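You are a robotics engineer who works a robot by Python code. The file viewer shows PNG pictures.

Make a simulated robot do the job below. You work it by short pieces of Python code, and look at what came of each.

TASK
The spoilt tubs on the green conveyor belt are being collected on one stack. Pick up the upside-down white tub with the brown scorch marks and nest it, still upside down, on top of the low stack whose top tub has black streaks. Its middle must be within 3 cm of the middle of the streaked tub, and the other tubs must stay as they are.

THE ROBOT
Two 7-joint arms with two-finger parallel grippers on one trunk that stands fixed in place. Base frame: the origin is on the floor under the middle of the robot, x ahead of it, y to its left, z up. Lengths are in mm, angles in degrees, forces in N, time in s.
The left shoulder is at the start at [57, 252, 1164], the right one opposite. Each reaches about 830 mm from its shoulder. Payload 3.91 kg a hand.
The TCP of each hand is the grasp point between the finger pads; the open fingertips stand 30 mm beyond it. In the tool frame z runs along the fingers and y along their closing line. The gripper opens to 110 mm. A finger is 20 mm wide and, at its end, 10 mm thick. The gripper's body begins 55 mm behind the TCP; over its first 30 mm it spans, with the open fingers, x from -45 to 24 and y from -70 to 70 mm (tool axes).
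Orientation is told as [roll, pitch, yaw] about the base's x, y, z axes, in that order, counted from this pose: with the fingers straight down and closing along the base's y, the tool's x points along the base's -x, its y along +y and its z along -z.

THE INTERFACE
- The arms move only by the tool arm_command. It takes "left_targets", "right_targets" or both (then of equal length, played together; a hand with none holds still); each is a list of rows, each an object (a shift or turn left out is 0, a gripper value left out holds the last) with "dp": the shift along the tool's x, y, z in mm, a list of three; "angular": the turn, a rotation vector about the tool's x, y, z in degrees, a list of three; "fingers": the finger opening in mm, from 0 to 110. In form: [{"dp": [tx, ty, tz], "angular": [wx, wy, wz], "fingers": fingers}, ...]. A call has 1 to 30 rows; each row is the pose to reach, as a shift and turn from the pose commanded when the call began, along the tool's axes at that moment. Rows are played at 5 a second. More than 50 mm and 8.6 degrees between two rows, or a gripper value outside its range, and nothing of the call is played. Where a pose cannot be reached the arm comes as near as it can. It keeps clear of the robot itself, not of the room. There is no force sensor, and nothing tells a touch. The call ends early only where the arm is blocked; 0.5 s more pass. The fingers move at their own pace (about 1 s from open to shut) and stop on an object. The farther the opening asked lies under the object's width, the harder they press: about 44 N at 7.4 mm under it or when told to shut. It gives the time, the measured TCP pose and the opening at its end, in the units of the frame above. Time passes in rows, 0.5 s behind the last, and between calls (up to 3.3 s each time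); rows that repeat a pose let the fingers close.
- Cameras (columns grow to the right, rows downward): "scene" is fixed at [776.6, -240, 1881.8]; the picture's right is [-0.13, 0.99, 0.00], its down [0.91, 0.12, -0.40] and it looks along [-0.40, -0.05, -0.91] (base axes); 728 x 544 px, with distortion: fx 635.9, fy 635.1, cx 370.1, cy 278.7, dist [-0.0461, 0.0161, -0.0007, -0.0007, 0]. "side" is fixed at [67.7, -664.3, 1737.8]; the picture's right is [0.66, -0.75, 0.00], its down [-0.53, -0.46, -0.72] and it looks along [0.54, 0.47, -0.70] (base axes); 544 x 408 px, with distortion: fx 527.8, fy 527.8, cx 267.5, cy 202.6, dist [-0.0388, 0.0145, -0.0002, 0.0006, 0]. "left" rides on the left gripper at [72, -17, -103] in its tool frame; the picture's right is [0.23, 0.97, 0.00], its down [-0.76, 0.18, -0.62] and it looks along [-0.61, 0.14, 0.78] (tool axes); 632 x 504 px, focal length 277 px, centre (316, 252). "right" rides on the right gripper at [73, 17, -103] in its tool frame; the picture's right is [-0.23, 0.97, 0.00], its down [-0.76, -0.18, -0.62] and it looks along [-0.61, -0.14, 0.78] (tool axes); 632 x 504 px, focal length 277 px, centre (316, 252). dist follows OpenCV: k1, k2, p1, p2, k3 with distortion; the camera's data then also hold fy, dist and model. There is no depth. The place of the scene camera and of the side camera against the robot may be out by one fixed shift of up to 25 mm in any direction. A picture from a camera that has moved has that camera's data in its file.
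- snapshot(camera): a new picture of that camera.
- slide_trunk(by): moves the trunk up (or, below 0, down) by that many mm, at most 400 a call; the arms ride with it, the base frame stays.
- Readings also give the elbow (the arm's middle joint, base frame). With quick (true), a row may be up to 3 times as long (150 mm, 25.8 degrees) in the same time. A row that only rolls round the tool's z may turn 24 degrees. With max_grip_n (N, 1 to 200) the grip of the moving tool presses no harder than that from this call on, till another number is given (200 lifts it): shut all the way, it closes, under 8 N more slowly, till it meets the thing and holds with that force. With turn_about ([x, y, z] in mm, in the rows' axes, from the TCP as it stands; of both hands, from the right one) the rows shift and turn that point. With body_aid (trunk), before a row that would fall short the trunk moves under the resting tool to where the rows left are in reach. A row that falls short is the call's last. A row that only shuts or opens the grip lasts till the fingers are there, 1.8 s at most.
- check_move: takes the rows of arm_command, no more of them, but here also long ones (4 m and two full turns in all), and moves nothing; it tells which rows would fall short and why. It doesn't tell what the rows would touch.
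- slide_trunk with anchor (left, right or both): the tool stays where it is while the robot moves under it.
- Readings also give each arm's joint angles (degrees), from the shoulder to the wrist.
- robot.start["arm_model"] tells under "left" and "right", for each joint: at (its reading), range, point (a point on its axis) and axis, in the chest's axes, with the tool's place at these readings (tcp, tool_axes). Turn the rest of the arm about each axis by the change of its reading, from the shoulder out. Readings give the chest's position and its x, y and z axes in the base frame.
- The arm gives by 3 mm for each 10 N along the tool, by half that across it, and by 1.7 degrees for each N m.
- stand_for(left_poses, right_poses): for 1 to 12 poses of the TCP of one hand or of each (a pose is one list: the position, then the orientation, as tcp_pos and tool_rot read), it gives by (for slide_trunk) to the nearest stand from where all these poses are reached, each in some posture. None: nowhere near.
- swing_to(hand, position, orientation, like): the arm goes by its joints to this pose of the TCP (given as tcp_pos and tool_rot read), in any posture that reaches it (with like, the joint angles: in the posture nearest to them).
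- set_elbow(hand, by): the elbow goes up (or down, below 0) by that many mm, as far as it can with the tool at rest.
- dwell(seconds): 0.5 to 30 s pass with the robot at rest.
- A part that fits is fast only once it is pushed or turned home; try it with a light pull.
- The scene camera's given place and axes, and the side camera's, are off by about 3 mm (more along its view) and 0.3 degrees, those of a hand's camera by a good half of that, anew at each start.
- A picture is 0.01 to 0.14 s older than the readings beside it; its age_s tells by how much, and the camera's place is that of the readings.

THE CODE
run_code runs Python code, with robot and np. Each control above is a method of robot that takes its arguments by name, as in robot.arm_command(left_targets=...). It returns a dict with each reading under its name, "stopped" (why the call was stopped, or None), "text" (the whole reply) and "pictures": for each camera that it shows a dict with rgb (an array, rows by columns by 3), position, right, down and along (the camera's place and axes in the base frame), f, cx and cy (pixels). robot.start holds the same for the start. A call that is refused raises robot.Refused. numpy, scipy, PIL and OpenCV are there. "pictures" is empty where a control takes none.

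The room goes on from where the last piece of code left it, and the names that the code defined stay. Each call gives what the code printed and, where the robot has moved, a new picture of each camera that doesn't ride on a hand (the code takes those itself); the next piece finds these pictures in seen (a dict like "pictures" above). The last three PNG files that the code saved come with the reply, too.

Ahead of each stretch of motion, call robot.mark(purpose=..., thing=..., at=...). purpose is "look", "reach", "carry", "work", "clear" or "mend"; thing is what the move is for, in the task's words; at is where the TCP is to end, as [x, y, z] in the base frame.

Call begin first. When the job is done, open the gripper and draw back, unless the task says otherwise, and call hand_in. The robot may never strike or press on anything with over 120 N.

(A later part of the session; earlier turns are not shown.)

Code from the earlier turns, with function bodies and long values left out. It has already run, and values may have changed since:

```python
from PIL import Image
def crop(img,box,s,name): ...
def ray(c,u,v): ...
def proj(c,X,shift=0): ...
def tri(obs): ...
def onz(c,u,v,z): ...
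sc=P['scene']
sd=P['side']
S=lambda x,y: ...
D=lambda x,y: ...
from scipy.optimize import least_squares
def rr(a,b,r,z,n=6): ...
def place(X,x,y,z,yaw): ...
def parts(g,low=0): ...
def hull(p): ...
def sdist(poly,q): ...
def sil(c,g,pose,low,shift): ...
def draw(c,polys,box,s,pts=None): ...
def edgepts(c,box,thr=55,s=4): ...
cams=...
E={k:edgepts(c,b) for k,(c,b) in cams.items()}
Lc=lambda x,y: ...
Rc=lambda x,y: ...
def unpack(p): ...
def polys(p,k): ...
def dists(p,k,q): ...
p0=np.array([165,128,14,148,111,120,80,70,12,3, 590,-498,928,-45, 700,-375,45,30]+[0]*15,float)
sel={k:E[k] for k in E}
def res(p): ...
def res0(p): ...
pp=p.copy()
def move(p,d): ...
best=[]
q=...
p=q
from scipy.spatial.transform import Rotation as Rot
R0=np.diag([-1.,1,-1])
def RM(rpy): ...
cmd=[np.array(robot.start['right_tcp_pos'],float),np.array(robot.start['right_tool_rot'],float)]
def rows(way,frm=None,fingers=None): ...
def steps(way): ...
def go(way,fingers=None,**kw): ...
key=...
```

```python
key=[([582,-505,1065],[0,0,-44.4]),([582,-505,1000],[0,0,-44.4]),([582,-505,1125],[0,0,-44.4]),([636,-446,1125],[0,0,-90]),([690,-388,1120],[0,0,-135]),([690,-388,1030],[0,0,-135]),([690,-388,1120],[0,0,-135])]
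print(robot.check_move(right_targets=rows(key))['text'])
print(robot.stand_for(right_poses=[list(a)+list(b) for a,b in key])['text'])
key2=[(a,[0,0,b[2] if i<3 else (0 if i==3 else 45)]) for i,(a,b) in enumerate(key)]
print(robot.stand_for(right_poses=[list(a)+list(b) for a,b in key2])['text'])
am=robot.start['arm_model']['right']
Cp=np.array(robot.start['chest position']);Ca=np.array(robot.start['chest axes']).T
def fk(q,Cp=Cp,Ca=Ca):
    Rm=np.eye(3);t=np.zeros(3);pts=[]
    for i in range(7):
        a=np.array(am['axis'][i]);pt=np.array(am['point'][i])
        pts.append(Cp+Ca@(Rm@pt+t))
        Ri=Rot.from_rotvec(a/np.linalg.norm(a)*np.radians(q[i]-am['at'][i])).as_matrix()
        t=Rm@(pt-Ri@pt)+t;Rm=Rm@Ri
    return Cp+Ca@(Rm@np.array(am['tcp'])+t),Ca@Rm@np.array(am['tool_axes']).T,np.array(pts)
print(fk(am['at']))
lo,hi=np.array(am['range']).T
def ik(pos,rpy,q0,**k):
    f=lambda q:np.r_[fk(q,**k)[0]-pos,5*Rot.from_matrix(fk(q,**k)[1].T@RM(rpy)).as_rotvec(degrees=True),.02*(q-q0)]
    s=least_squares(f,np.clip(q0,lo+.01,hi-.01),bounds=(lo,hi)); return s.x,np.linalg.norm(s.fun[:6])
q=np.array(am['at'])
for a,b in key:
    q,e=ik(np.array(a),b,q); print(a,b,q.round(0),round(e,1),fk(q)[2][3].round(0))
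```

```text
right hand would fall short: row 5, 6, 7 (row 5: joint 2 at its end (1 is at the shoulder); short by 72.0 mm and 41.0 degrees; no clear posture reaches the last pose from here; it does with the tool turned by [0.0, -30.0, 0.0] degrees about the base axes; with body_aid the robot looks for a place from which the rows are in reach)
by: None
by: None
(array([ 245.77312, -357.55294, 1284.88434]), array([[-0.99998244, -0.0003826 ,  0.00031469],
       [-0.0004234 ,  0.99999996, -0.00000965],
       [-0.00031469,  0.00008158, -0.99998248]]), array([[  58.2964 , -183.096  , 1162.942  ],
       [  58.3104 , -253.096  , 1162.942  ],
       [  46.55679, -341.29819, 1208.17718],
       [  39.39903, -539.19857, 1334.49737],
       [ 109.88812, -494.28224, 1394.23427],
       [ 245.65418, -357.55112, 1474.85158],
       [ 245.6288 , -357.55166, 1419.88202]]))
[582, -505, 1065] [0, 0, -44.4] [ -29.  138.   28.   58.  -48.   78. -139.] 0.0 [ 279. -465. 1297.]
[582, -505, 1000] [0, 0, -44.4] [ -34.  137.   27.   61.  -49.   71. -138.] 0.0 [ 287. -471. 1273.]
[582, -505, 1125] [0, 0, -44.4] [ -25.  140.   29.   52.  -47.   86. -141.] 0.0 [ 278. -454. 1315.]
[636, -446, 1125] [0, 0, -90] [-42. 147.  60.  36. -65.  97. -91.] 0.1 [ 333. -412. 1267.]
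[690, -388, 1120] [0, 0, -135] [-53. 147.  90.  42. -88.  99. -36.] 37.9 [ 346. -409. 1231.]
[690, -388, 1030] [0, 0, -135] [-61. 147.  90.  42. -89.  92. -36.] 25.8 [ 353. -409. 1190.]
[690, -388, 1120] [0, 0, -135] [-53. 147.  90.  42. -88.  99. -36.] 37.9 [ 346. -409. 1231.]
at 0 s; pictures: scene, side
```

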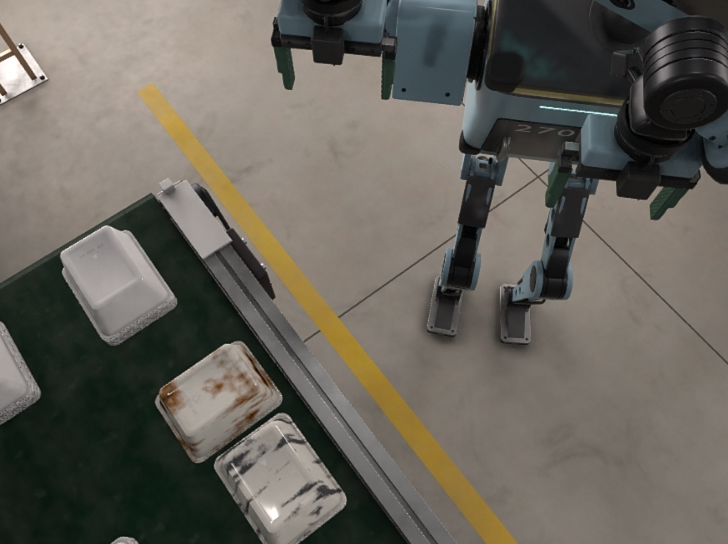

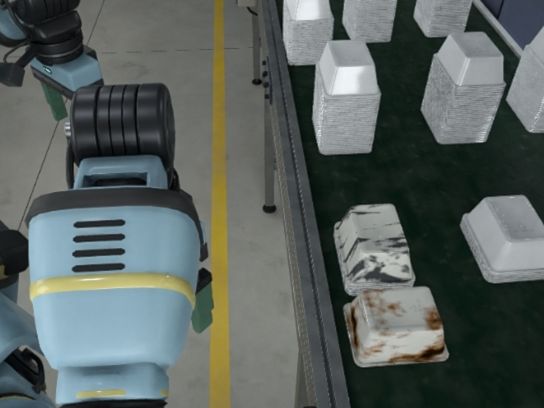

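```python
for th in [15,20,25,30]:
    key=[([350,-405,1260],[0,th*.25,-70]),([470,-455,1200],[0,th*.6,-150]),([582,-505,1075],[0,th,-224.4]),([582,-505,1004],[0,th,-224.4]),([582,-505,1110],[0,th,-224.4]),([636,-446,1122],[0,th,-180]),([690,-388,1115],[0,th,-135]),([690,-388,1035],[0,th,-135]),([670,-408,1120],[0,th,-135])]
    print(th,robot.check_move(right_targets=rows(key))['text'])
    q=np.array(am['at'])
    for a,b in key:
        q,e=ik(np.array(a),b,q); print('  ',a,b,q.round(0),round(e,1),fk(q)[2][3].round(0))
```

```text
15 right hand would fall short: row 3, 4, 5, 6, 7, 8 (row 3: joint 7 at its end (1 is at the shoulder); short by 79.0 mm and 129.0 degrees; another posture of the arm reaches the last pose; with body_aid the robot looks for a place from which the rows are in reach)
   [350, -405, 1260] [0, 3.75, -70] [ 30. 130.  16. 104. -42.  98. -89.] 0.0 [  65. -503. 1384.]
   [470, -455, 1200] [0, 9.0, -150] [ 13. 143.   1.  90. -33.  72. -30.] 0.0 [ 138. -455. 1417.]
   [582, -505, 1075] [0, 15, -224.4] [-15. 147.   5.  75. -43.  55.  46.] 0.0 [ 259. -432. 1361.]
   [582, -505, 1004] [0, 15, -224.4] [-22. 146.   4.  78. -45.  46.  49.] 0.0 [ 279. -435. 1336.]
   [582, -505, 1110] [0, 15, -224.4] [-13. 147.   6.  73. -43.  60.  45.] 0.0 [ 251. -432. 1370.]
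   [636, -446, 1122] [0, 15, -180] [-22. 146.  23.  62. -41.  65.   1.] 0.0 [ 280. -431. 1338.]
   [690, -388, 1115] [0, 15, -135] [-53. 147.  89.  36. -79.  90. -41.] 7.1 [ 346. -409. 1229.]
   [690, -388, 1035] [0, 15, -135] [-60. 145.  89.  39. -79.  84. -41.] 0.0 [ 348. -417. 1191.]
   [670, -408, 1120] [0, 15, -135] [-52. 144.  89.  39. -79.  92. -41.] 0.0 [ 336. -426. 1231.]
20 right hand would fall short: row 3, 4, 5, 6 (row 3: joint 7 at its end (1 is at the shoulder); short by 80.0 mm and 130.0 degrees; another posture of the arm reaches the last pose; with body_aid the robot looks for a place from which the rows are in reach)
   [350, -405, 1260] [0, 5.0, -70] [ 30. 130.  16. 103. -41.  98. -89.] 0.0 [  66. -504. 1383.]
   [470, -455, 1200] [0, 12.0, -150] [ 15. 142.   0.  91. -32.  70. -31.] 0.0 [ 129. -460. 1416.]
   [582, -505, 1075] [0, 20, -224.4] [-13. 147.   4.  80. -50.  50.  52.] 0.0 [ 251. -433. 1369.]
   [582, -505, 1004] [0, 20, -224.4] [-20. 147.   3.  83. -52.  40.  56.] 0.0 [ 274. -433. 1344.]
   [582, -505, 1110] [0, 20, -224.4] [-10. 147.   5.  78. -49.  55.  50.] 0.0 [ 242. -432. 1378.]
   [636, -446, 1122] [0, 20, -180] [-19. 143.  24.  68. -46.  59.   4.] 0.0 [ 265. -446. 1341.]
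   [690, -388, 1115] [0, 20, -135] [-46. 147.  67.  36. -57.  82. -44.] 0.1 [ 339. -411. 1251.]
   [690, -388, 1035] [0, 20, -135] [-52. 143.  66.  44. -57.  72. -43.] 0.0 [ 336. -431. 1219.]
   [670, -408, 1120] [0, 20, -135] [-43. 141.  66.  44. -58.  81. -43.] 0.0 [ 319. -440. 1257.]
25 right hand would fall short: row 3, 4, 5, 6 (row 3: joint 6, 7 at its end (1 is at the shoulder); short by 80.0 mm and 129.0 degrees; another posture of the arm reaches the last pose; with body_aid the robot looks for a place from which the rows are in reach)
   [350, -405, 1260] [0, 6.25, -70] [ 29. 129.  15. 103. -40.  99. -89.] 0.0 [  67. -505. 1382.]
   [470, -455, 1200] [0, 15.0, -150] [ 17. 141.  -1.  93. -32.  67. -31.] 0.0 [ 121. -465. 1414.]
   [582, -505, 1075] [0, 25, -224.4] [-11. 147.   3.  85. -58.  45.  60.] 0.0 [ 244. -433. 1375.]
   [582, -505, 1004] [0, 25, -224.4] [-18. 147.   2.  87. -63.  37.  66.] 0.0 [ 269. -433. 1349.]
   [582, -505, 1110] [0, 25, -224.4] [ -8. 146.   6.  83. -57.  51.  57.] 0.0 [ 233. -435. 1382.]
   [636, -446, 1122] [0, 25, -180] [-18. 139.  25.  73. -52.  53.   9.] 0.0 [ 251. -462. 1339.]
   [690, -388, 1115] [0, 25, -135] [-39. 146.  47.  42. -37.  72. -48.] 0.0 [ 326. -419. 1274.]
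   [690, -388, 1035] [0, 25, -135] [-45. 143.  46.  49. -38.  62. -49.] 0.0 [ 327. -434. 1245.]
   [670, -408, 1120] [0, 25, -135] [-36. 142.  46.  49. -39.  71. -48.] 0.0 [ 306. -443. 1283.]
30 right hand would fall short: row 3, 4, 5, 6 (row 3: joint 6, 7 at its end (1 is at the shoulder); short by 80.0 mm and 129.0 degrees; another posture of the arm reaches the last pose; with body_aid the robot looks for a place from which the rows are in reach)
   [350, -405, 1260] [0, 7.5, -70] [ 29. 129.  15. 102. -39.  99. -90.] 0.0 [  68. -506. 1381.]
   [470, -455, 1200] [0, 18.0, -150] [ 19. 140.  -2.  94. -31.  64. -32.] 0.0 [ 113. -469. 1412.]
   [582, -505, 1075] [0, 30, -224.4] [-10. 147.   3.  89. -67.  42.  68.] 0.0 [ 239. -433. 1379.]
   [582, -505, 1004] [0, 30, -224.4] [-17. 147.   2.  91. -75.  34.  78.] 0.0 [ 266. -433. 1352.]
   [582, -505, 1110] [0, 30, -224.4] [ -7. 145.   6.  87. -67.  48.  65.] 0.0 [ 225. -441. 1383.]
   [636, -446, 1122] [0, 30, -180] [-16. 135.  27.  78. -59.  48.  14.] 0.0 [ 238. -477. 1334.]
   [690, -388, 1115] [0, 30, -135] [-40. 142.  52.  47. -39.  68. -47.] 0.0 [ 315. -439. 1268.]
   [690, -388, 1035] [0, 30, -135] [-46. 139.  51.  52. -40.  59. -49.] 0.0 [ 317. -452. 1237.]
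   [670, -408, 1120] [0, 30, -135] [-37. 137.  51.  52. -41.  68. -47.] 0.0 [ 295. -461. 1274.]
at 0 s; pictures: scene, side
```

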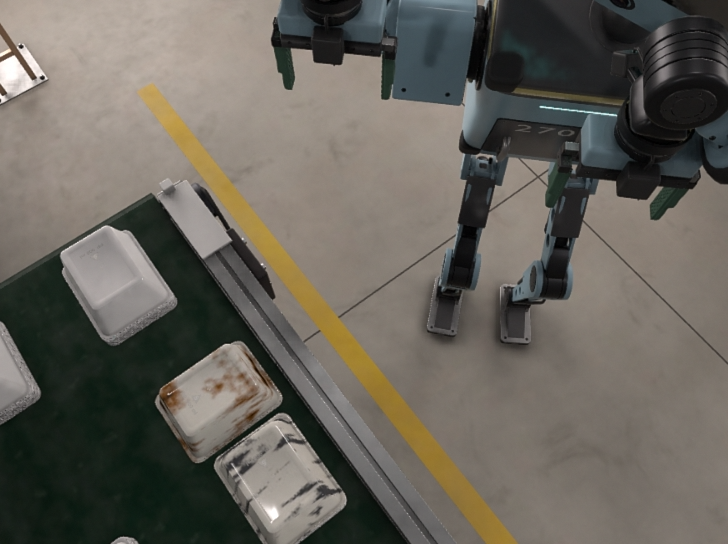

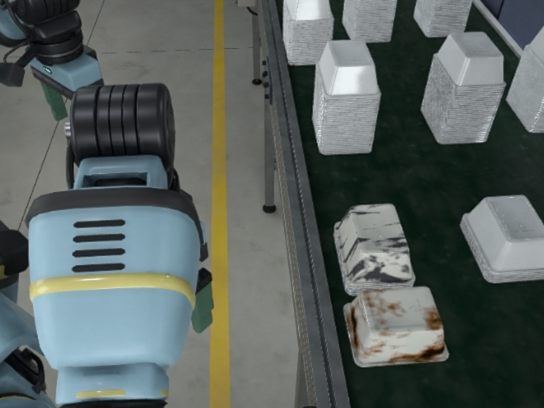

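```python
def rows(way,frm=None,fingers=None):
    p0,r0=frm or cmd; Rs=RM(r0); out=[]; last=np.zeros(3)
    for i,(pos,rpy) in enumerate(way):
        v=Rot.from_matrix(Rs.T@RM(rpy)).as_rotvec(degrees=True); n=np.linalg.norm(v)
        if n>1e-6:
            w=v*(n-360)/n
            if np.linalg.norm(w-last)<np.linalg.norm(v-last): v=w
        last=v
        d={'dp':(Rs.T@(np.array(pos)-p0)).tolist(),'angular':v.tolist()}
        if fingers is not None: d['fingers']=float(fingers[i] if hasattr(fingers,'__len__') else fingers)
        out.append(d)
    return out
for th in [20,25,30]:
    key=[([350,-405,1260],[0,th*.25,-70]),([470,-455,1200],[0,th*.6,-150]),([582,-505,1075],[0,th,-224.4]),([582,-505,1004],[0,th,-224.4]),([582,-505,1110],[0,th,-224.4]),([636,-446,1122],[0,th,-180]),([690,-388,1115],[0,th,-135]),([690,-388,1035],[0,th,-135]),([670,-408,1120],[0,th,-135])]
    print(th,robot.check_move(right_targets=rows(key))['text'])
```

```text
20 every row is in reach
25 every row is in reach
30 every row is in reach
at 0 s; pictures: scene, side
```

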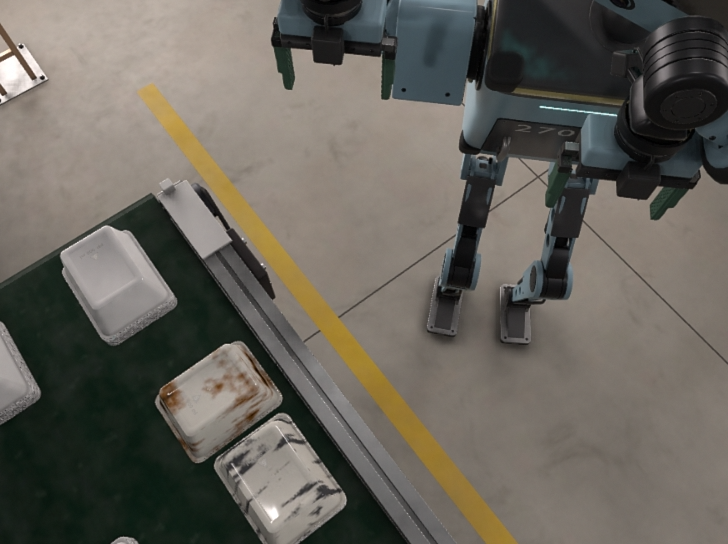

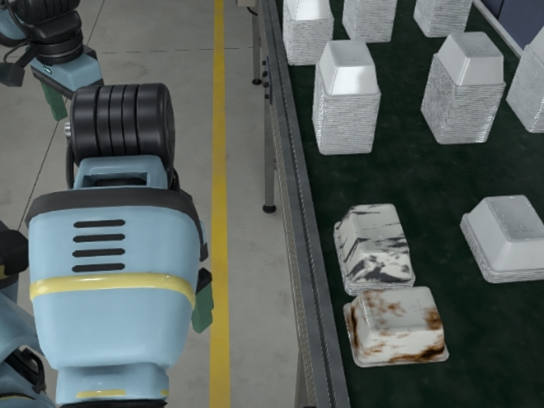

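```python
th=22.
def rpy_of(R): return Rot.from_matrix(R@R0.T).as_euler('xyz',degrees=True)
rg=[0,th,135.6]; zt=RM(rg)[:,2]
G=np.array([582.3,-505.2,1004]); pre=G-70*zt
Rs=RM(cmd[1]); v=Rot.from_matrix(Rs.T@RM(rg)).as_rotvec(degrees=True); n=np.linalg.norm(v); v=v*(n-360)/n
print(v,np.linalg.norm(v))
w=np.r_[.6,np.ones(25),.75,.4]; u=np.cumsum(w)/w.sum()
C=[cmd[0],cmd[0]+[130,-60,-15],pre-110*zt,pre]
bez=lambda C,t:(1-t)**3*C[0]+3*(1-t)**2*t*C[1]+3*(1-t)*t*t*C[2]+t**3*C[3]
way=[(bez(C,t),rpy_of(Rs@Rot.from_rotvec(v*t,degrees=True).as_matrix())) for t in u]
print(steps(way)); print([ (a.round(0).tolist(),b.round(0).tolist()) for a,b in way[::5]])
ck=robot.check_move(right_targets=rows(way))['text'];print(ck)
if ck.startswith('every'):
    robot.mark(purpose='reach',thing='the white tub with the brown scorch marks',at=G.tolist())
    r=go(way,fingers=110)
    h1=robot.snapshot(camera='right')['pictures']['right']
    cams['h1']=(h1,(0,0,632,504))
    g,A,B,dz,sh=unpack(p)
    Image.fromarray(draw(h1,sil(h1,g,A,0,0)+sil(h1,g,B,dz,0),(0,0,632,504),2)).save('a.png')
```

```text
[-42.50713908 -17.30358536 218.68027308] 223.44424980785178
[(9.7, 5.0), (16.4, 8.4), (16.6, 8.4), (16.8, 8.4), (16.9, 8.4), (17.1, 8.4), (17.1, 8.4), (17.2, 8.4), (17.2, 8.4), (17.2, 8.4), (17.2, 8.4), (17.1, 8.4), (17.0, 8.4), (16.8, 8.4), (16.7, 8.4), (16.4, 8.4), (16.2, 8.4), (15.9, 8.4), (15.6, 8.4), (15.2, 8.4), (14.9, 8.4), (14.5, 8.4), (14.1, 8.4), (13.7, 8.4), (13.3, 8.4), (12.9, 8.4), (9.4, 6.3), (5.0, 3.3)]
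[([253.0, -362.0, 1285.0], [1.0, -0.0, -5.0]), ([328.0, -393.0, 1266.0], [9.0, 0.0, -46.0]), ([403.0, -420.0, 1233.0], [15.0, 6.0, -87.0]), ([470.0, -444.0, 1190.0], [16.0, 14.0, -127.0]), ([525.0, -465.0, 1138.0], [11.0, 21.0, -170.0]), ([559.0, -483.0, 1082.0], [2.0, 23.0, 146.0])]
every row is in reach
time: 6.0
left_tcp_pos: [364.2, -29.7, 1273.7]
left_tool_rot: [0.0, 0.0, 0.1]
left_grip_width: 110.0
left_joint angles: [141.7, 4.2, -68.5, 84.8, -62.1, 113.3, -88.0]
left_elbow: [347.7, 249.1, 1328.6]
right_tcp_pos: [564.9, -485.3, 1068.6]
right_tool_rot: [0.2, 21.9, 135.5]
right_grip_width: 110.1
right_joint angles: [-13.0, 135.2, 19.1, 88.5, -73.6, 58.3, 67.8]
right_elbow: [224.5, -480.8, 1338.8]
right joints allow a turn about the tool's z of: [110.0, -240.0]
trunk travel left (down, up): [-425.0, 89.0]
chest position: [37.3, -0.6, 1172.8]
chest axes: [[0.9134, 0.0001, -0.407], [0.0, 1.0, 0.0003], [0.407, -0.0003, 0.9134]]
at 6 s; pictures: scene, side, a.png
```

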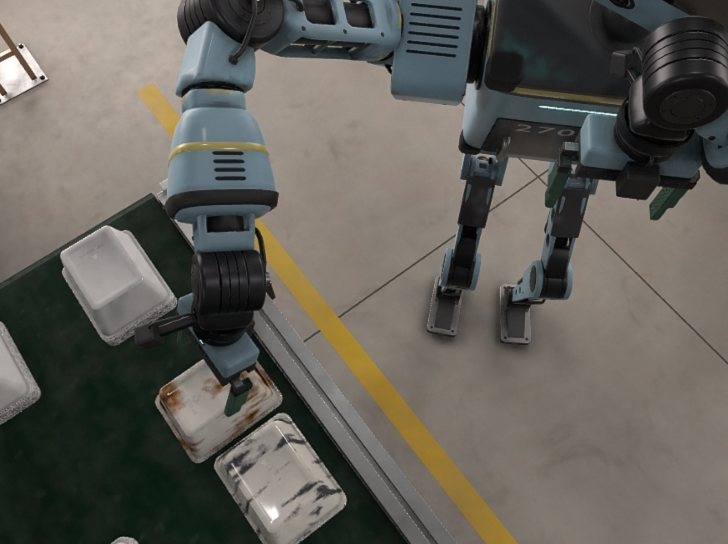

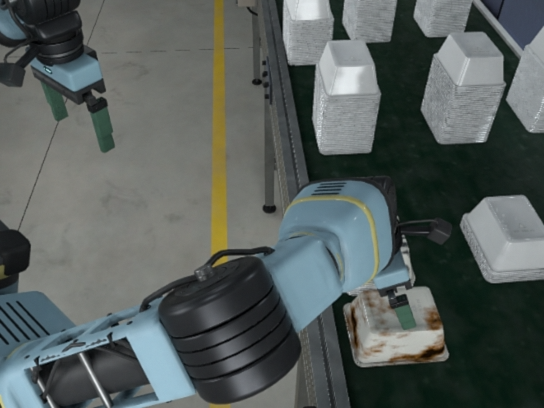

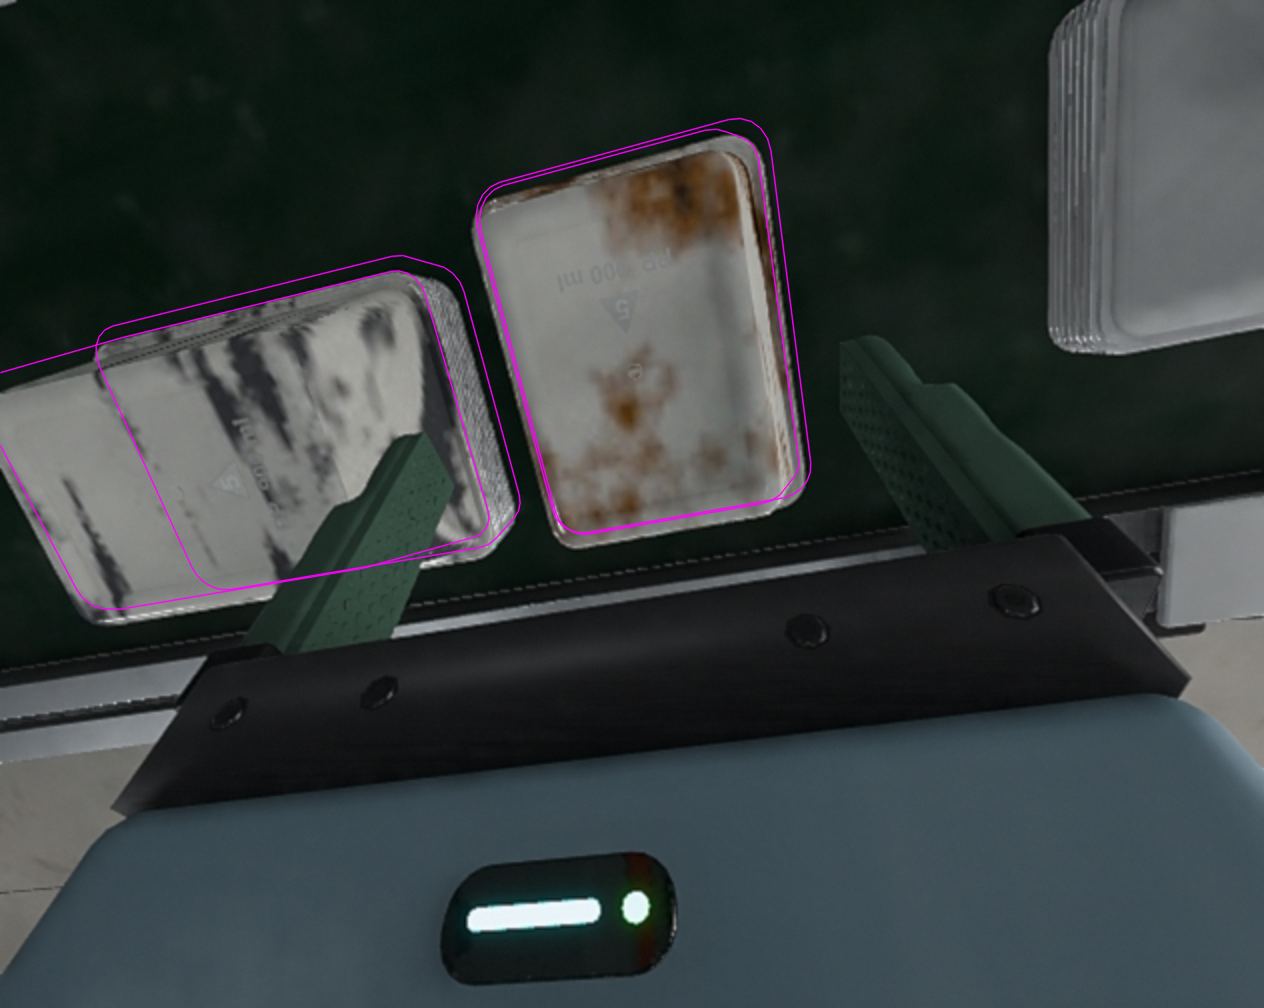

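```python
print({a:b for a,b in h1.items() if a!='rgb'})
cams['h1']=(h1,(0,40,430,330))
E['h1']=edgepts(h1,cams['h1'][1],thr=50)
def adj(c,rv,tv):
    # error given in the camera's own axes
    M=np.array([c['right'],c['down'],c['along']]).T
    M2=M@Rot.from_rotvec(rv,degrees=True).as_matrix()
    d=dict(c);d.update(right=M2[:,0],down=M2[:,1],along=M2[:,2],position=c['position']+M@tv);return d
def camof(x,k):
    i={'scene':0,'side':1,'left':2}.get(k,3)
    e=x[21+6*i:27+6*i]; c=adj(cams[k][0],e[:3],e[3:])
    if i<2: c['position']=c['position']+x[18:21]
    return c
def polys2(x,k):
    g=x[:10];A=x[10:14];dz=x[17];B=[x[14],x[15],x[12]+dz,x[16]];c=camof(x,k)
    return sil(c,g,A,0,0)+sil(c,g,B,dz,0)
def d2(x,k,q): return np.min([sdist(po,q) for po in polys2(x,k)],0)
sig=np.r_[[.25]*3,2,2,4,[.25]*3,2,2,4,[.2]*3,1.5,1.5,2,[.2]*3,1.5,1.5,2]
def res2(x):
    return np.concatenate([d2(x,k,sel[k])*.6 for k in cams]+[x[18:21]/15,x[21:]/sig,[(x[9]-3)/1,(x[8]-12)/4]])
x=np.r_[p[:21],np.zeros(24)]
# start: move the tubs to match the close picture
bs=[]
for dx in range(-12,13,2):
    for dy in range(-12,13,2):
        y=x.copy(); y[[10,14,18]]+=dx; y[[11,15,19]]+=dy
        bs.append((np.minimum(abs(d2(y,'h1',E['h1'][::3])),2).sum(),dx,dy))
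bs.sort();print(bs[:3]); x[[10,14,18]]+=bs[0][1]; x[[11,15,19]]+=bs[0][2]
for it in range(3):
    sel['h1']=E['h1'][abs(d2(x,'h1',E['h1']))<(3 if it==0 else 1.5)]
    x=least_squares(res2,x,loss='soft_l1',max_nfev=30).x
print(x[:10].round(1),x[10:21].round(1),x[21:].round(2),{k:(len(sel[k]),d2(x,k,sel[k]).std().round(2)) for k in cams},sep='\n')
ch=camof(x,'h1')
Rt=RM(r['right_tool_rot']);tp=np.array(r['right_tcp_pos'])
tips=[proj(ch,tp+np.array([[-10,s*55,30],[10,s*55,30],[10,s*65,30],[-10,s*65,30]])@Rt.T) for s in(1,-1)]
Image.fromarray(draw(h1,polys2(x,'h1')+tips,(0,40,520,330),3)).save('a.png')
```

```text
{'position': array([ 575. , -518.1, 1191.2]), 'right': array([-0.832 , -0.549 , -0.0804]), 'down': array([-0.5461,  0.7843,  0.2943]), 'along': array([-0.0985,  0.2887, -0.9523]), 'f': 276.6, 'cx': 316.0, 'cy': 252.0, 'age_s': 0.031}
[(np.float64(170.56487321686828), -2, 6), (np.float64(269.7570317576658), 0, 8), (np.float64(292.9452958222781), 0, 6)]
[160.2 126.4  14.4 149.4 115.9 122.   88.2  67.8  10.3   2.2]
[ 580.3 -501.4  930.6  -44.3  687.2 -384.    45.2   27.2   -6.4   -2.3   -8.8]
[ 0.24 -0.16 -0.01 -0.14 -0.71 -2.37 -0.09 -0.06 -0.07  0.07  0.42  5.86 -0.12  0.06 -0.04  0.41  0.68  0.34  0.11  0.05  0.04  1.26 -0.97 -0.45]
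{'scene': (289, np.float64(0.14)), 'side': (232, np.float64(0.26)), 'left': (146, np.float64(0.24)), 'right': (96, np.float64(0.21)), 'h1': (553, np.float64(0.21))}
at 6 s; pictures: a.png
```

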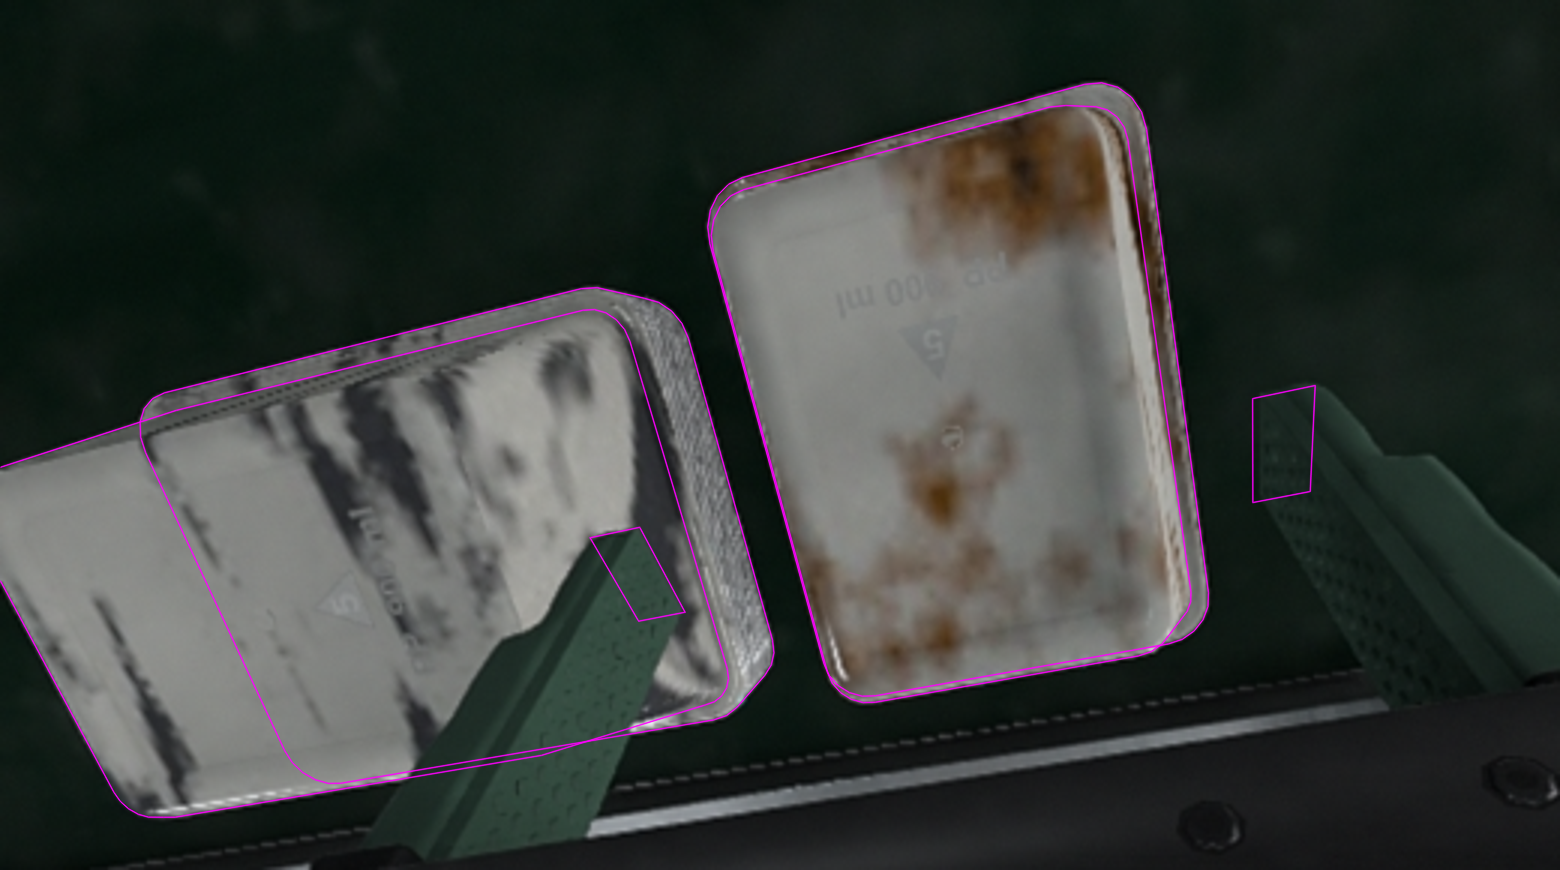

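```python
off=np.array(r['right_tcp_pos'])-cmd[0];print(off)
G=np.array([577.4,-498.6,1004.]); rg=[0,th,135.7]
Gc=G-off*.8
p0_=cmd[0].copy()
way=[(p0_+(Gc-p0_)*t,rg) for t in (.2,.52,.8,.95,1,1)]
robot.mark(purpose='reach',thing='the white tub with the brown scorch marks',at=G.tolist())
r=go(way,fingers=[110]*5+[0],max_grip_n=15)
h2=robot.snapshot(camera='right')['pictures']['right']; cams2={'h2':h2}
def handc(h): return adj(h,x[39:42],x[42:45])
g=x[:10];A=x[10:14];dz=x[17];B=np.array([x[14],x[15],x[12]+dz,x[16]])
Image.fromarray(draw(h2,sil(handc(h2),g,A,0,0)+sil(handc(h2),g,B,dz,0),(0,0,632,400),2)).save('a.png')
```

```text
[ 1.33523236  1.55310496 -0.30286982]
time: 9.5
left_tcp_pos: [364.0, -29.3, 1273.8]
left_tool_rot: [0.0, 0.0, 0.1]
left_grip_width: 110.0
left_joint angles: [141.7, 4.2, -68.5, 84.8, -62.1, 113.4, -88.0]
left_elbow: [347.7, 249.1, 1328.6]
right_tcp_pos: [578.0, -496.9, 1005.3]
right_tool_rot: [-0.2, 22.1, 135.6]
right_grip_width: 89.5
right_joint angles: [-21.4, 135.2, 18.2, 86.2, -76.3, 50.3, 69.6]
right_elbow: [249.3, -479.4, 1313.4]
right joints allow a turn about the tool's z of: [110.0, -240.0]
trunk travel left (down, up): [-425.0, 89.0]
chest position: [37.1, -0.3, 1172.8]
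chest axes: [[0.9135, 0.0, -0.4069], [0.0, 1.0, 0.0], [0.4069, 0.0, 0.9135]]
at 9 s; pictures: scene, side, a.png
```

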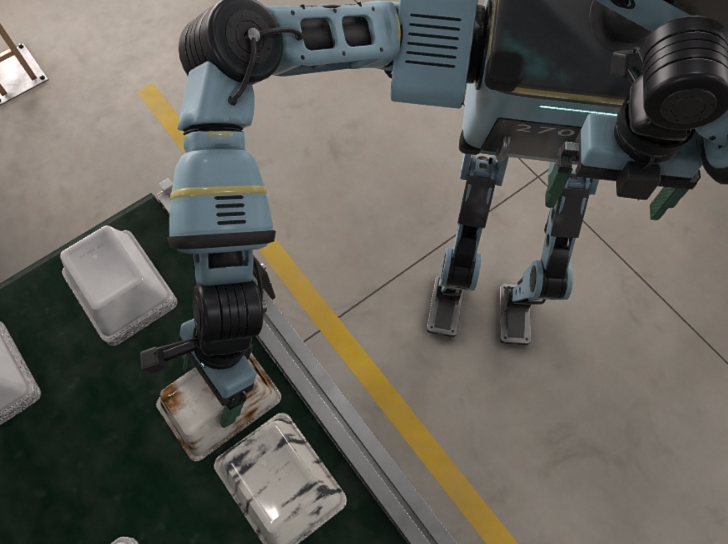

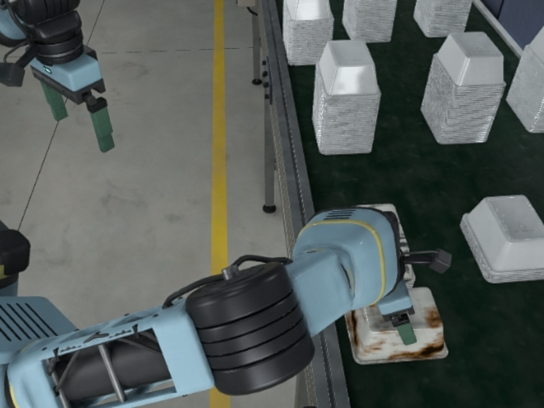

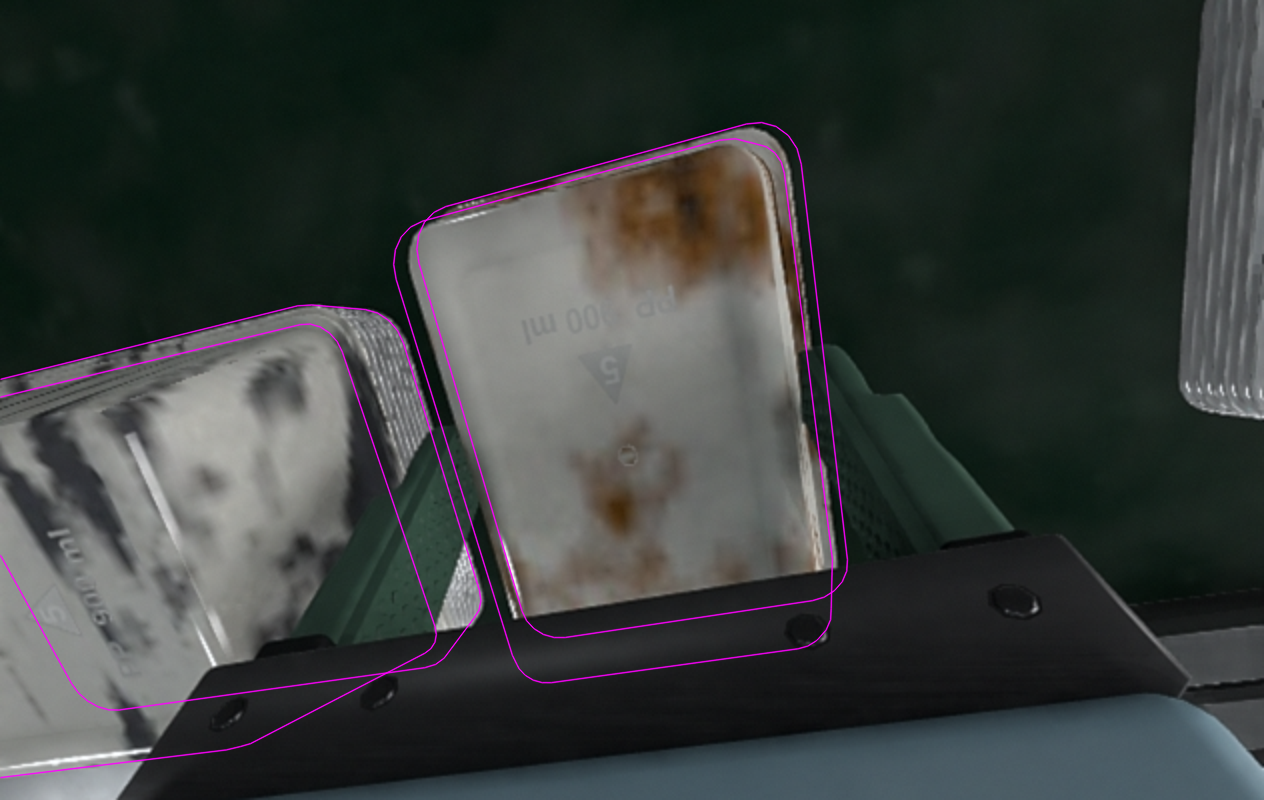

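```python
s2=seen['scene'];d2_=seen['side']
csc=camof(x,'scene');csd=camof(x,'side')
csc2=dict(csc,rgb=s2['rgb']);csd2=dict(csd,rgb=d2_['rgb'])
Image.fromarray(draw(csc2,sil(csc,g,A,0,0),(140,325,310,480),7)).save('a.png')
Image.fromarray(draw(csd2,sil(csd,g,A,0,0),(330,270,470,380),8)).save('b.png')
Image.fromarray(draw(h2,[],(180,40,470,330),4)).save('c.png')
```

```text
at 9 s; pictures: a.png, b.png, c.png
```

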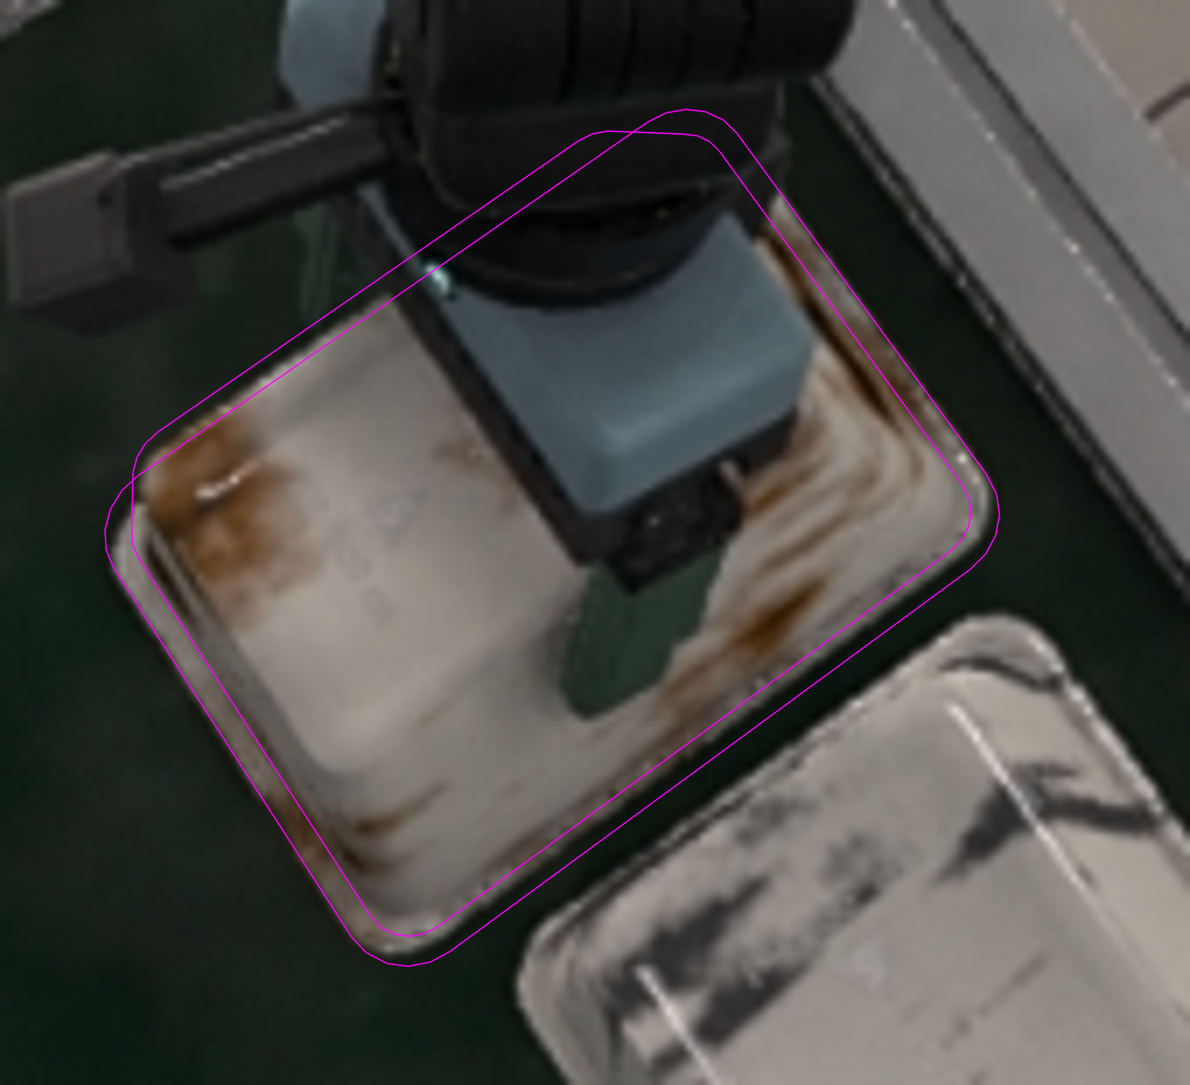

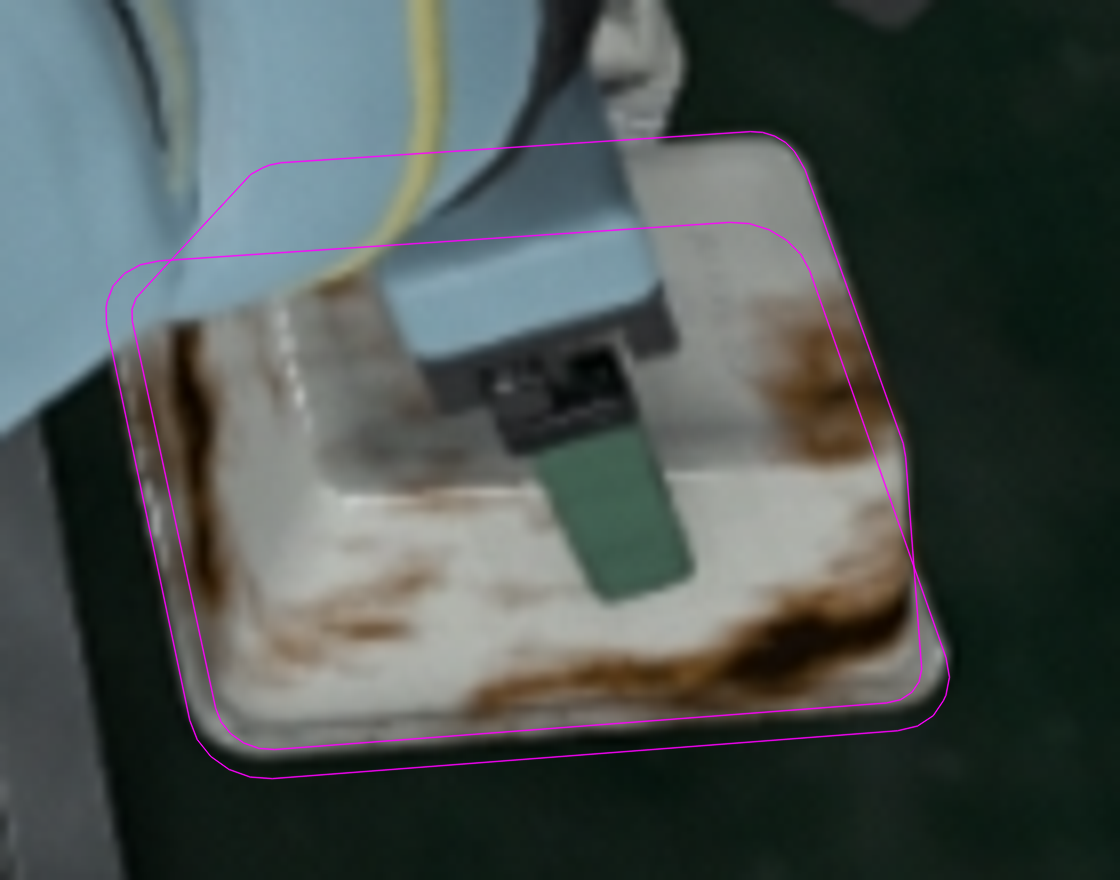

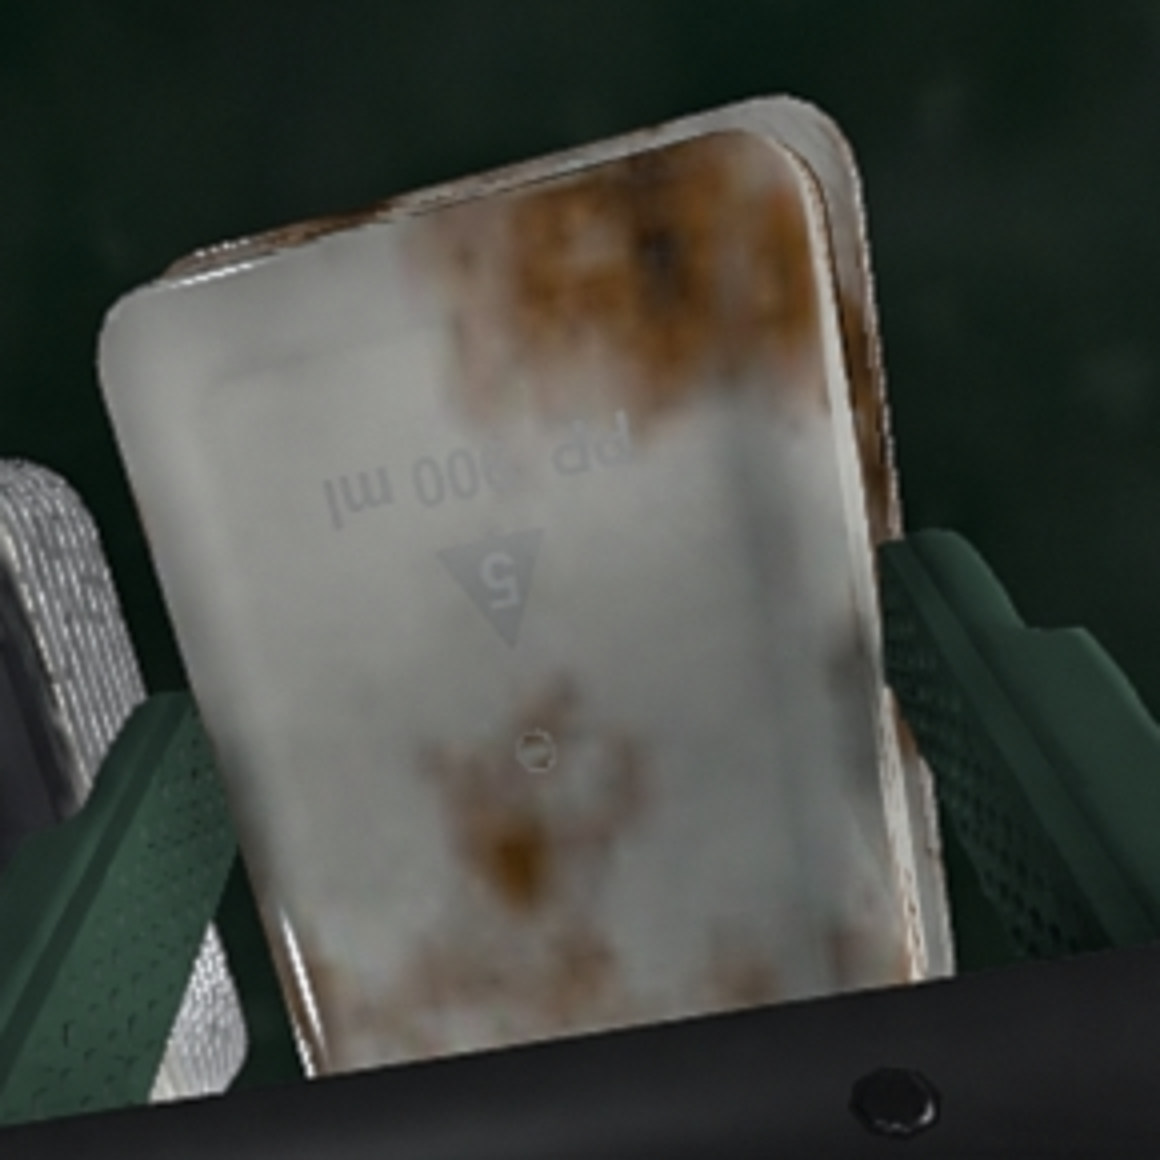

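```python
Gm=np.array(r['right_tcp_pos']); 
H=np.array([683.8,-387.4,1116.])
st=cmd[0].copy(); offc=np.array([1.0,1.2,0])
Hc=H-offc
zs=[1008,1022,1048,1078,1103,1119,1127,1130,1131,1131,1131,1130,1129,1127,1124,1121,1118,1116]
sx=[0,0,0,.005,.02,.06,.13,.215,.31,.405,.5,.595,.69,.78,.865,.935,.98,1]
sy=[0,0,0,0,.01,.05,.125,.215,.31,.405,.5,.595,.69,.78,.865,.935,.98,1]
way=[(np.r_[st[:2]+(Hc-st)[:2]*a,z],[0,th,135.7+89.5*b]) for z,a,b in zip(zs,sx,sy)]
print(steps(way))
# clearance of the carried rim to the streaked stack
from scipy.spatial import cKDTree
def dens(P_,n=12): return np.vstack([P_+(np.roll(P_,-1,0)-P_)*t for t in np.linspace(0,1,n,endpoint=False)])
Bs=np.vstack([dens(place(rr(g[3]+(g[5]-g[3])*t,g[4]+(g[6]-g[4])*t,10,g[7]*t),*B)) for t in np.linspace(0,1,15)]+[dens(place(rr(g[0],g[1],14,z),*B)) for z in(-27,-14,2)]+[dens(place(rr(g[5]*k,g[6]*k,5,g[7]),*B)) for k in (.2,.4,.6,.8)])
T=cKDTree(Bs); rimT=(dens(place(rr(g[0],g[1],14,0),*A))-st)@RM(cmd[1])
print([round(T.query(rimT@RM(b).T+a)[0].min()) for a,b in way])
ck=robot.check_move(right_targets=rows(way))['text'];print(ck)
if ck.startswith('every'):
    robot.mark(purpose='carry',thing='the white tub with the brown scorch marks',at=[683.8,-387.4,1037])
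    r=go(way,max_grip_n=6)
    h3=robot.snapshot(camera='right')['pictures']['right']
    Image.fromarray(draw(h3,sil(handc(h3),g,B,dz,0),(0,0,632,400),2)).save('a.png')
```

```text
[(3.8, 0.0), (14.0, 0.0), (26.0, 0.0), (30.0, 0.0), (25.1, 0.9), (17.1, 3.6), (13.4, 6.7), (13.4, 8.1), (14.7, 8.5), (14.6, 8.5), (14.6, 8.5), (14.7, 8.5), (14.7, 8.5), (14.0, 8.1), (13.4, 7.6), (11.2, 6.3), (7.6, 4.0), (3.7, 1.8)]
[15, 16, 21, 29, 31, 30, 29, 31, 32, 32, 32, 31, 30, 28, 25, 22, 23, 24]
every row is in reach
time: 13.6
left_tcp_pos: [363.9, -29.3, 1273.9]
left_tool_rot: [0.0, 0.0, 0.1]
left_grip_width: 110.0
left_joint angles: [141.7, 4.2, -68.5, 84.8, -62.1, 113.4, -88.0]
left_elbow: [347.7, 249.1, 1328.6]
right_tcp_pos: [682.7, -385.7, 1115.3]
right_tool_rot: [0.0, 22.3, -134.8]
right_grip_width: 87.2
right_joint angles: [-41.1, 145.4, 53.9, 42.6, -45.3, 75.4, -45.4]
right_elbow: [324.9, -420.3, 1270.2]
right joints allow a turn about the tool's z of: [220.0, -130.0]
trunk travel left (down, up): [-425.0, 89.0]
chest position: [37.1, -0.3, 1172.8]
chest axes: [[0.9135, 0.0, -0.4068], [0.0, 1.0, 0.0], [0.4068, 0.0, 0.9135]]
at 14 s; pictures: scene, side, a.png
```

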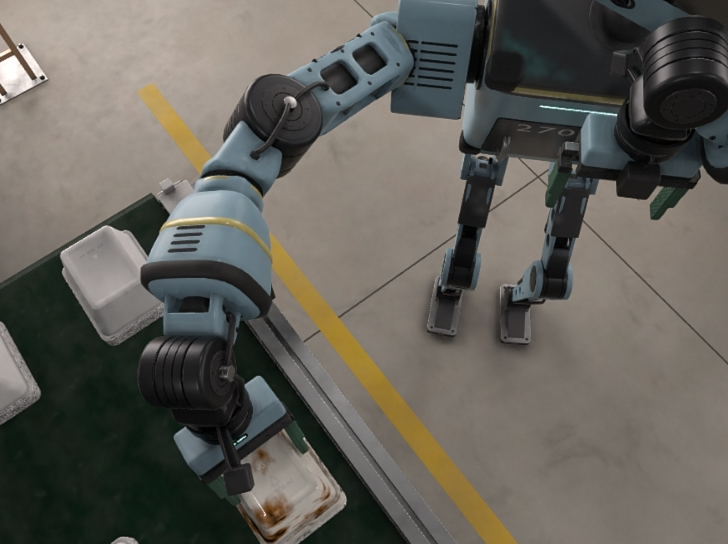

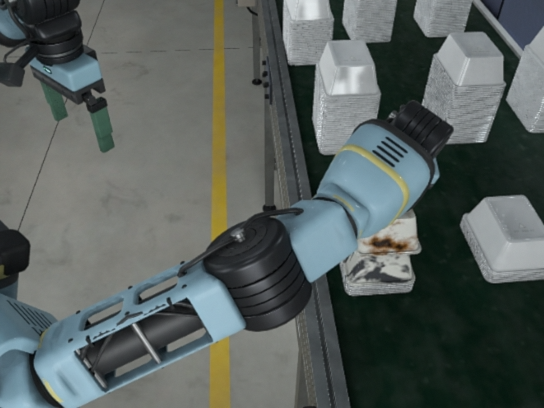

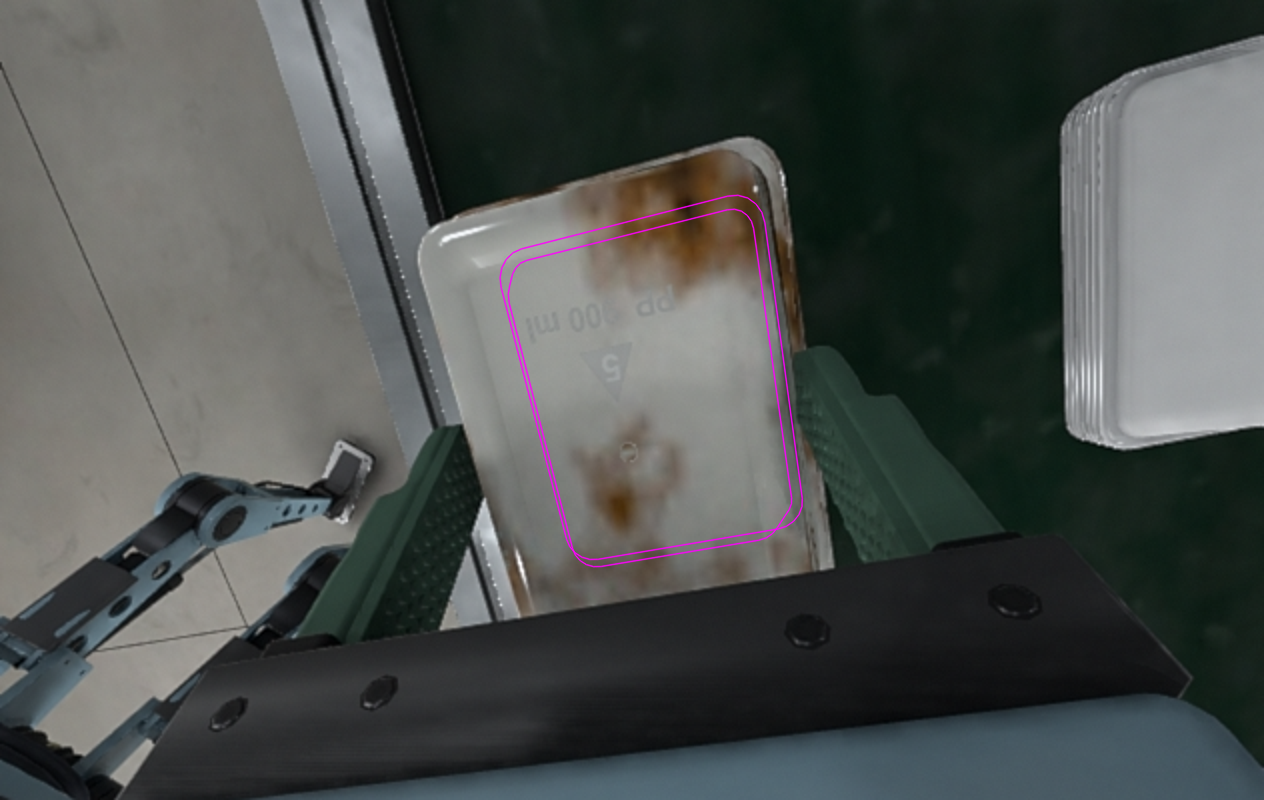

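```python
s3=dict(csc,rgb=seen['scene']['rgb']);d3=dict(csd,rgb=seen['side']['rgb']);c3=handc(h3);c2=handc(h2)
def silf(c,y):
    Rm=Rot.from_euler('xyz',[y[3],y[4],y[5]],degrees=True).as_matrix()
    return [hull(proj(c,(X*[y[7],y[6],1])@Rm.T+y[:3])) for X in parts(g)]
def df(c,y,q): return np.min([sdist(po,q) for po in silf(c,y)],0)
def fit(obs,y0,thr=(5,2,1.2)):
    y=np.array(y0,float)
    for t in thr:
        S_=[(c,q[abs(df(c,y,q))<t]) for c,q in obs]
        y=least_squares(lambda y:np.concatenate([df(c,y,q) for c,q in S_ if len(q)]+[(y[3:5]-y0[3:5])/3,[(y[7]-1)/.01]]),y,loss='soft_l1').x
    print(y.round(3),[(len(q),df(c,y,q).std().round(2)) for c,q in S_]); return y,S_
Eh3=edgepts(c3,(190,50,440,320),thr=50);Es3=edgepts(s3,(200,420,370,544));Ed3=edgepts(d3,(335,195,440,262))
Eh3=Eh3[(Eh3[:,1]<172)&(Eh3[:,0]>224)]
Es3=Es3[(Es3[:,0]<275)&(Es3[:,1]>505)]
y3,S3=fit([(c3,Eh3),(d3,Ed3),(s3,Es3)],np.array([686,-382.5,1039,0,0,45.2,.93,1]))
Image.fromarray(draw(c3,silf(c3,y3),(180,40,470,330),4,S3[0][1])).save('a.png')
Image.fromarray(draw(s3,silf(s3,y3)+sil(s3,g,B,dz,0)[:1],(200,400,370,544),6,S3[2][1])).save('b.png')
Image.fromarray(draw(d3,silf(d3,y3)+sil(d3,g,B,dz,0),(320,170,450,310),7,S3[1][1])).save('c.png')
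```

```text
[ 684.465 -387.426 1048.414   -1.675   -3.081   44.825    0.86     0.999] [(102, np.float64(0.18)), (28, np.float64(0.22)), (11, np.float64(0.35))]
at 14 s; pictures: a.png, b.png, c.png
```

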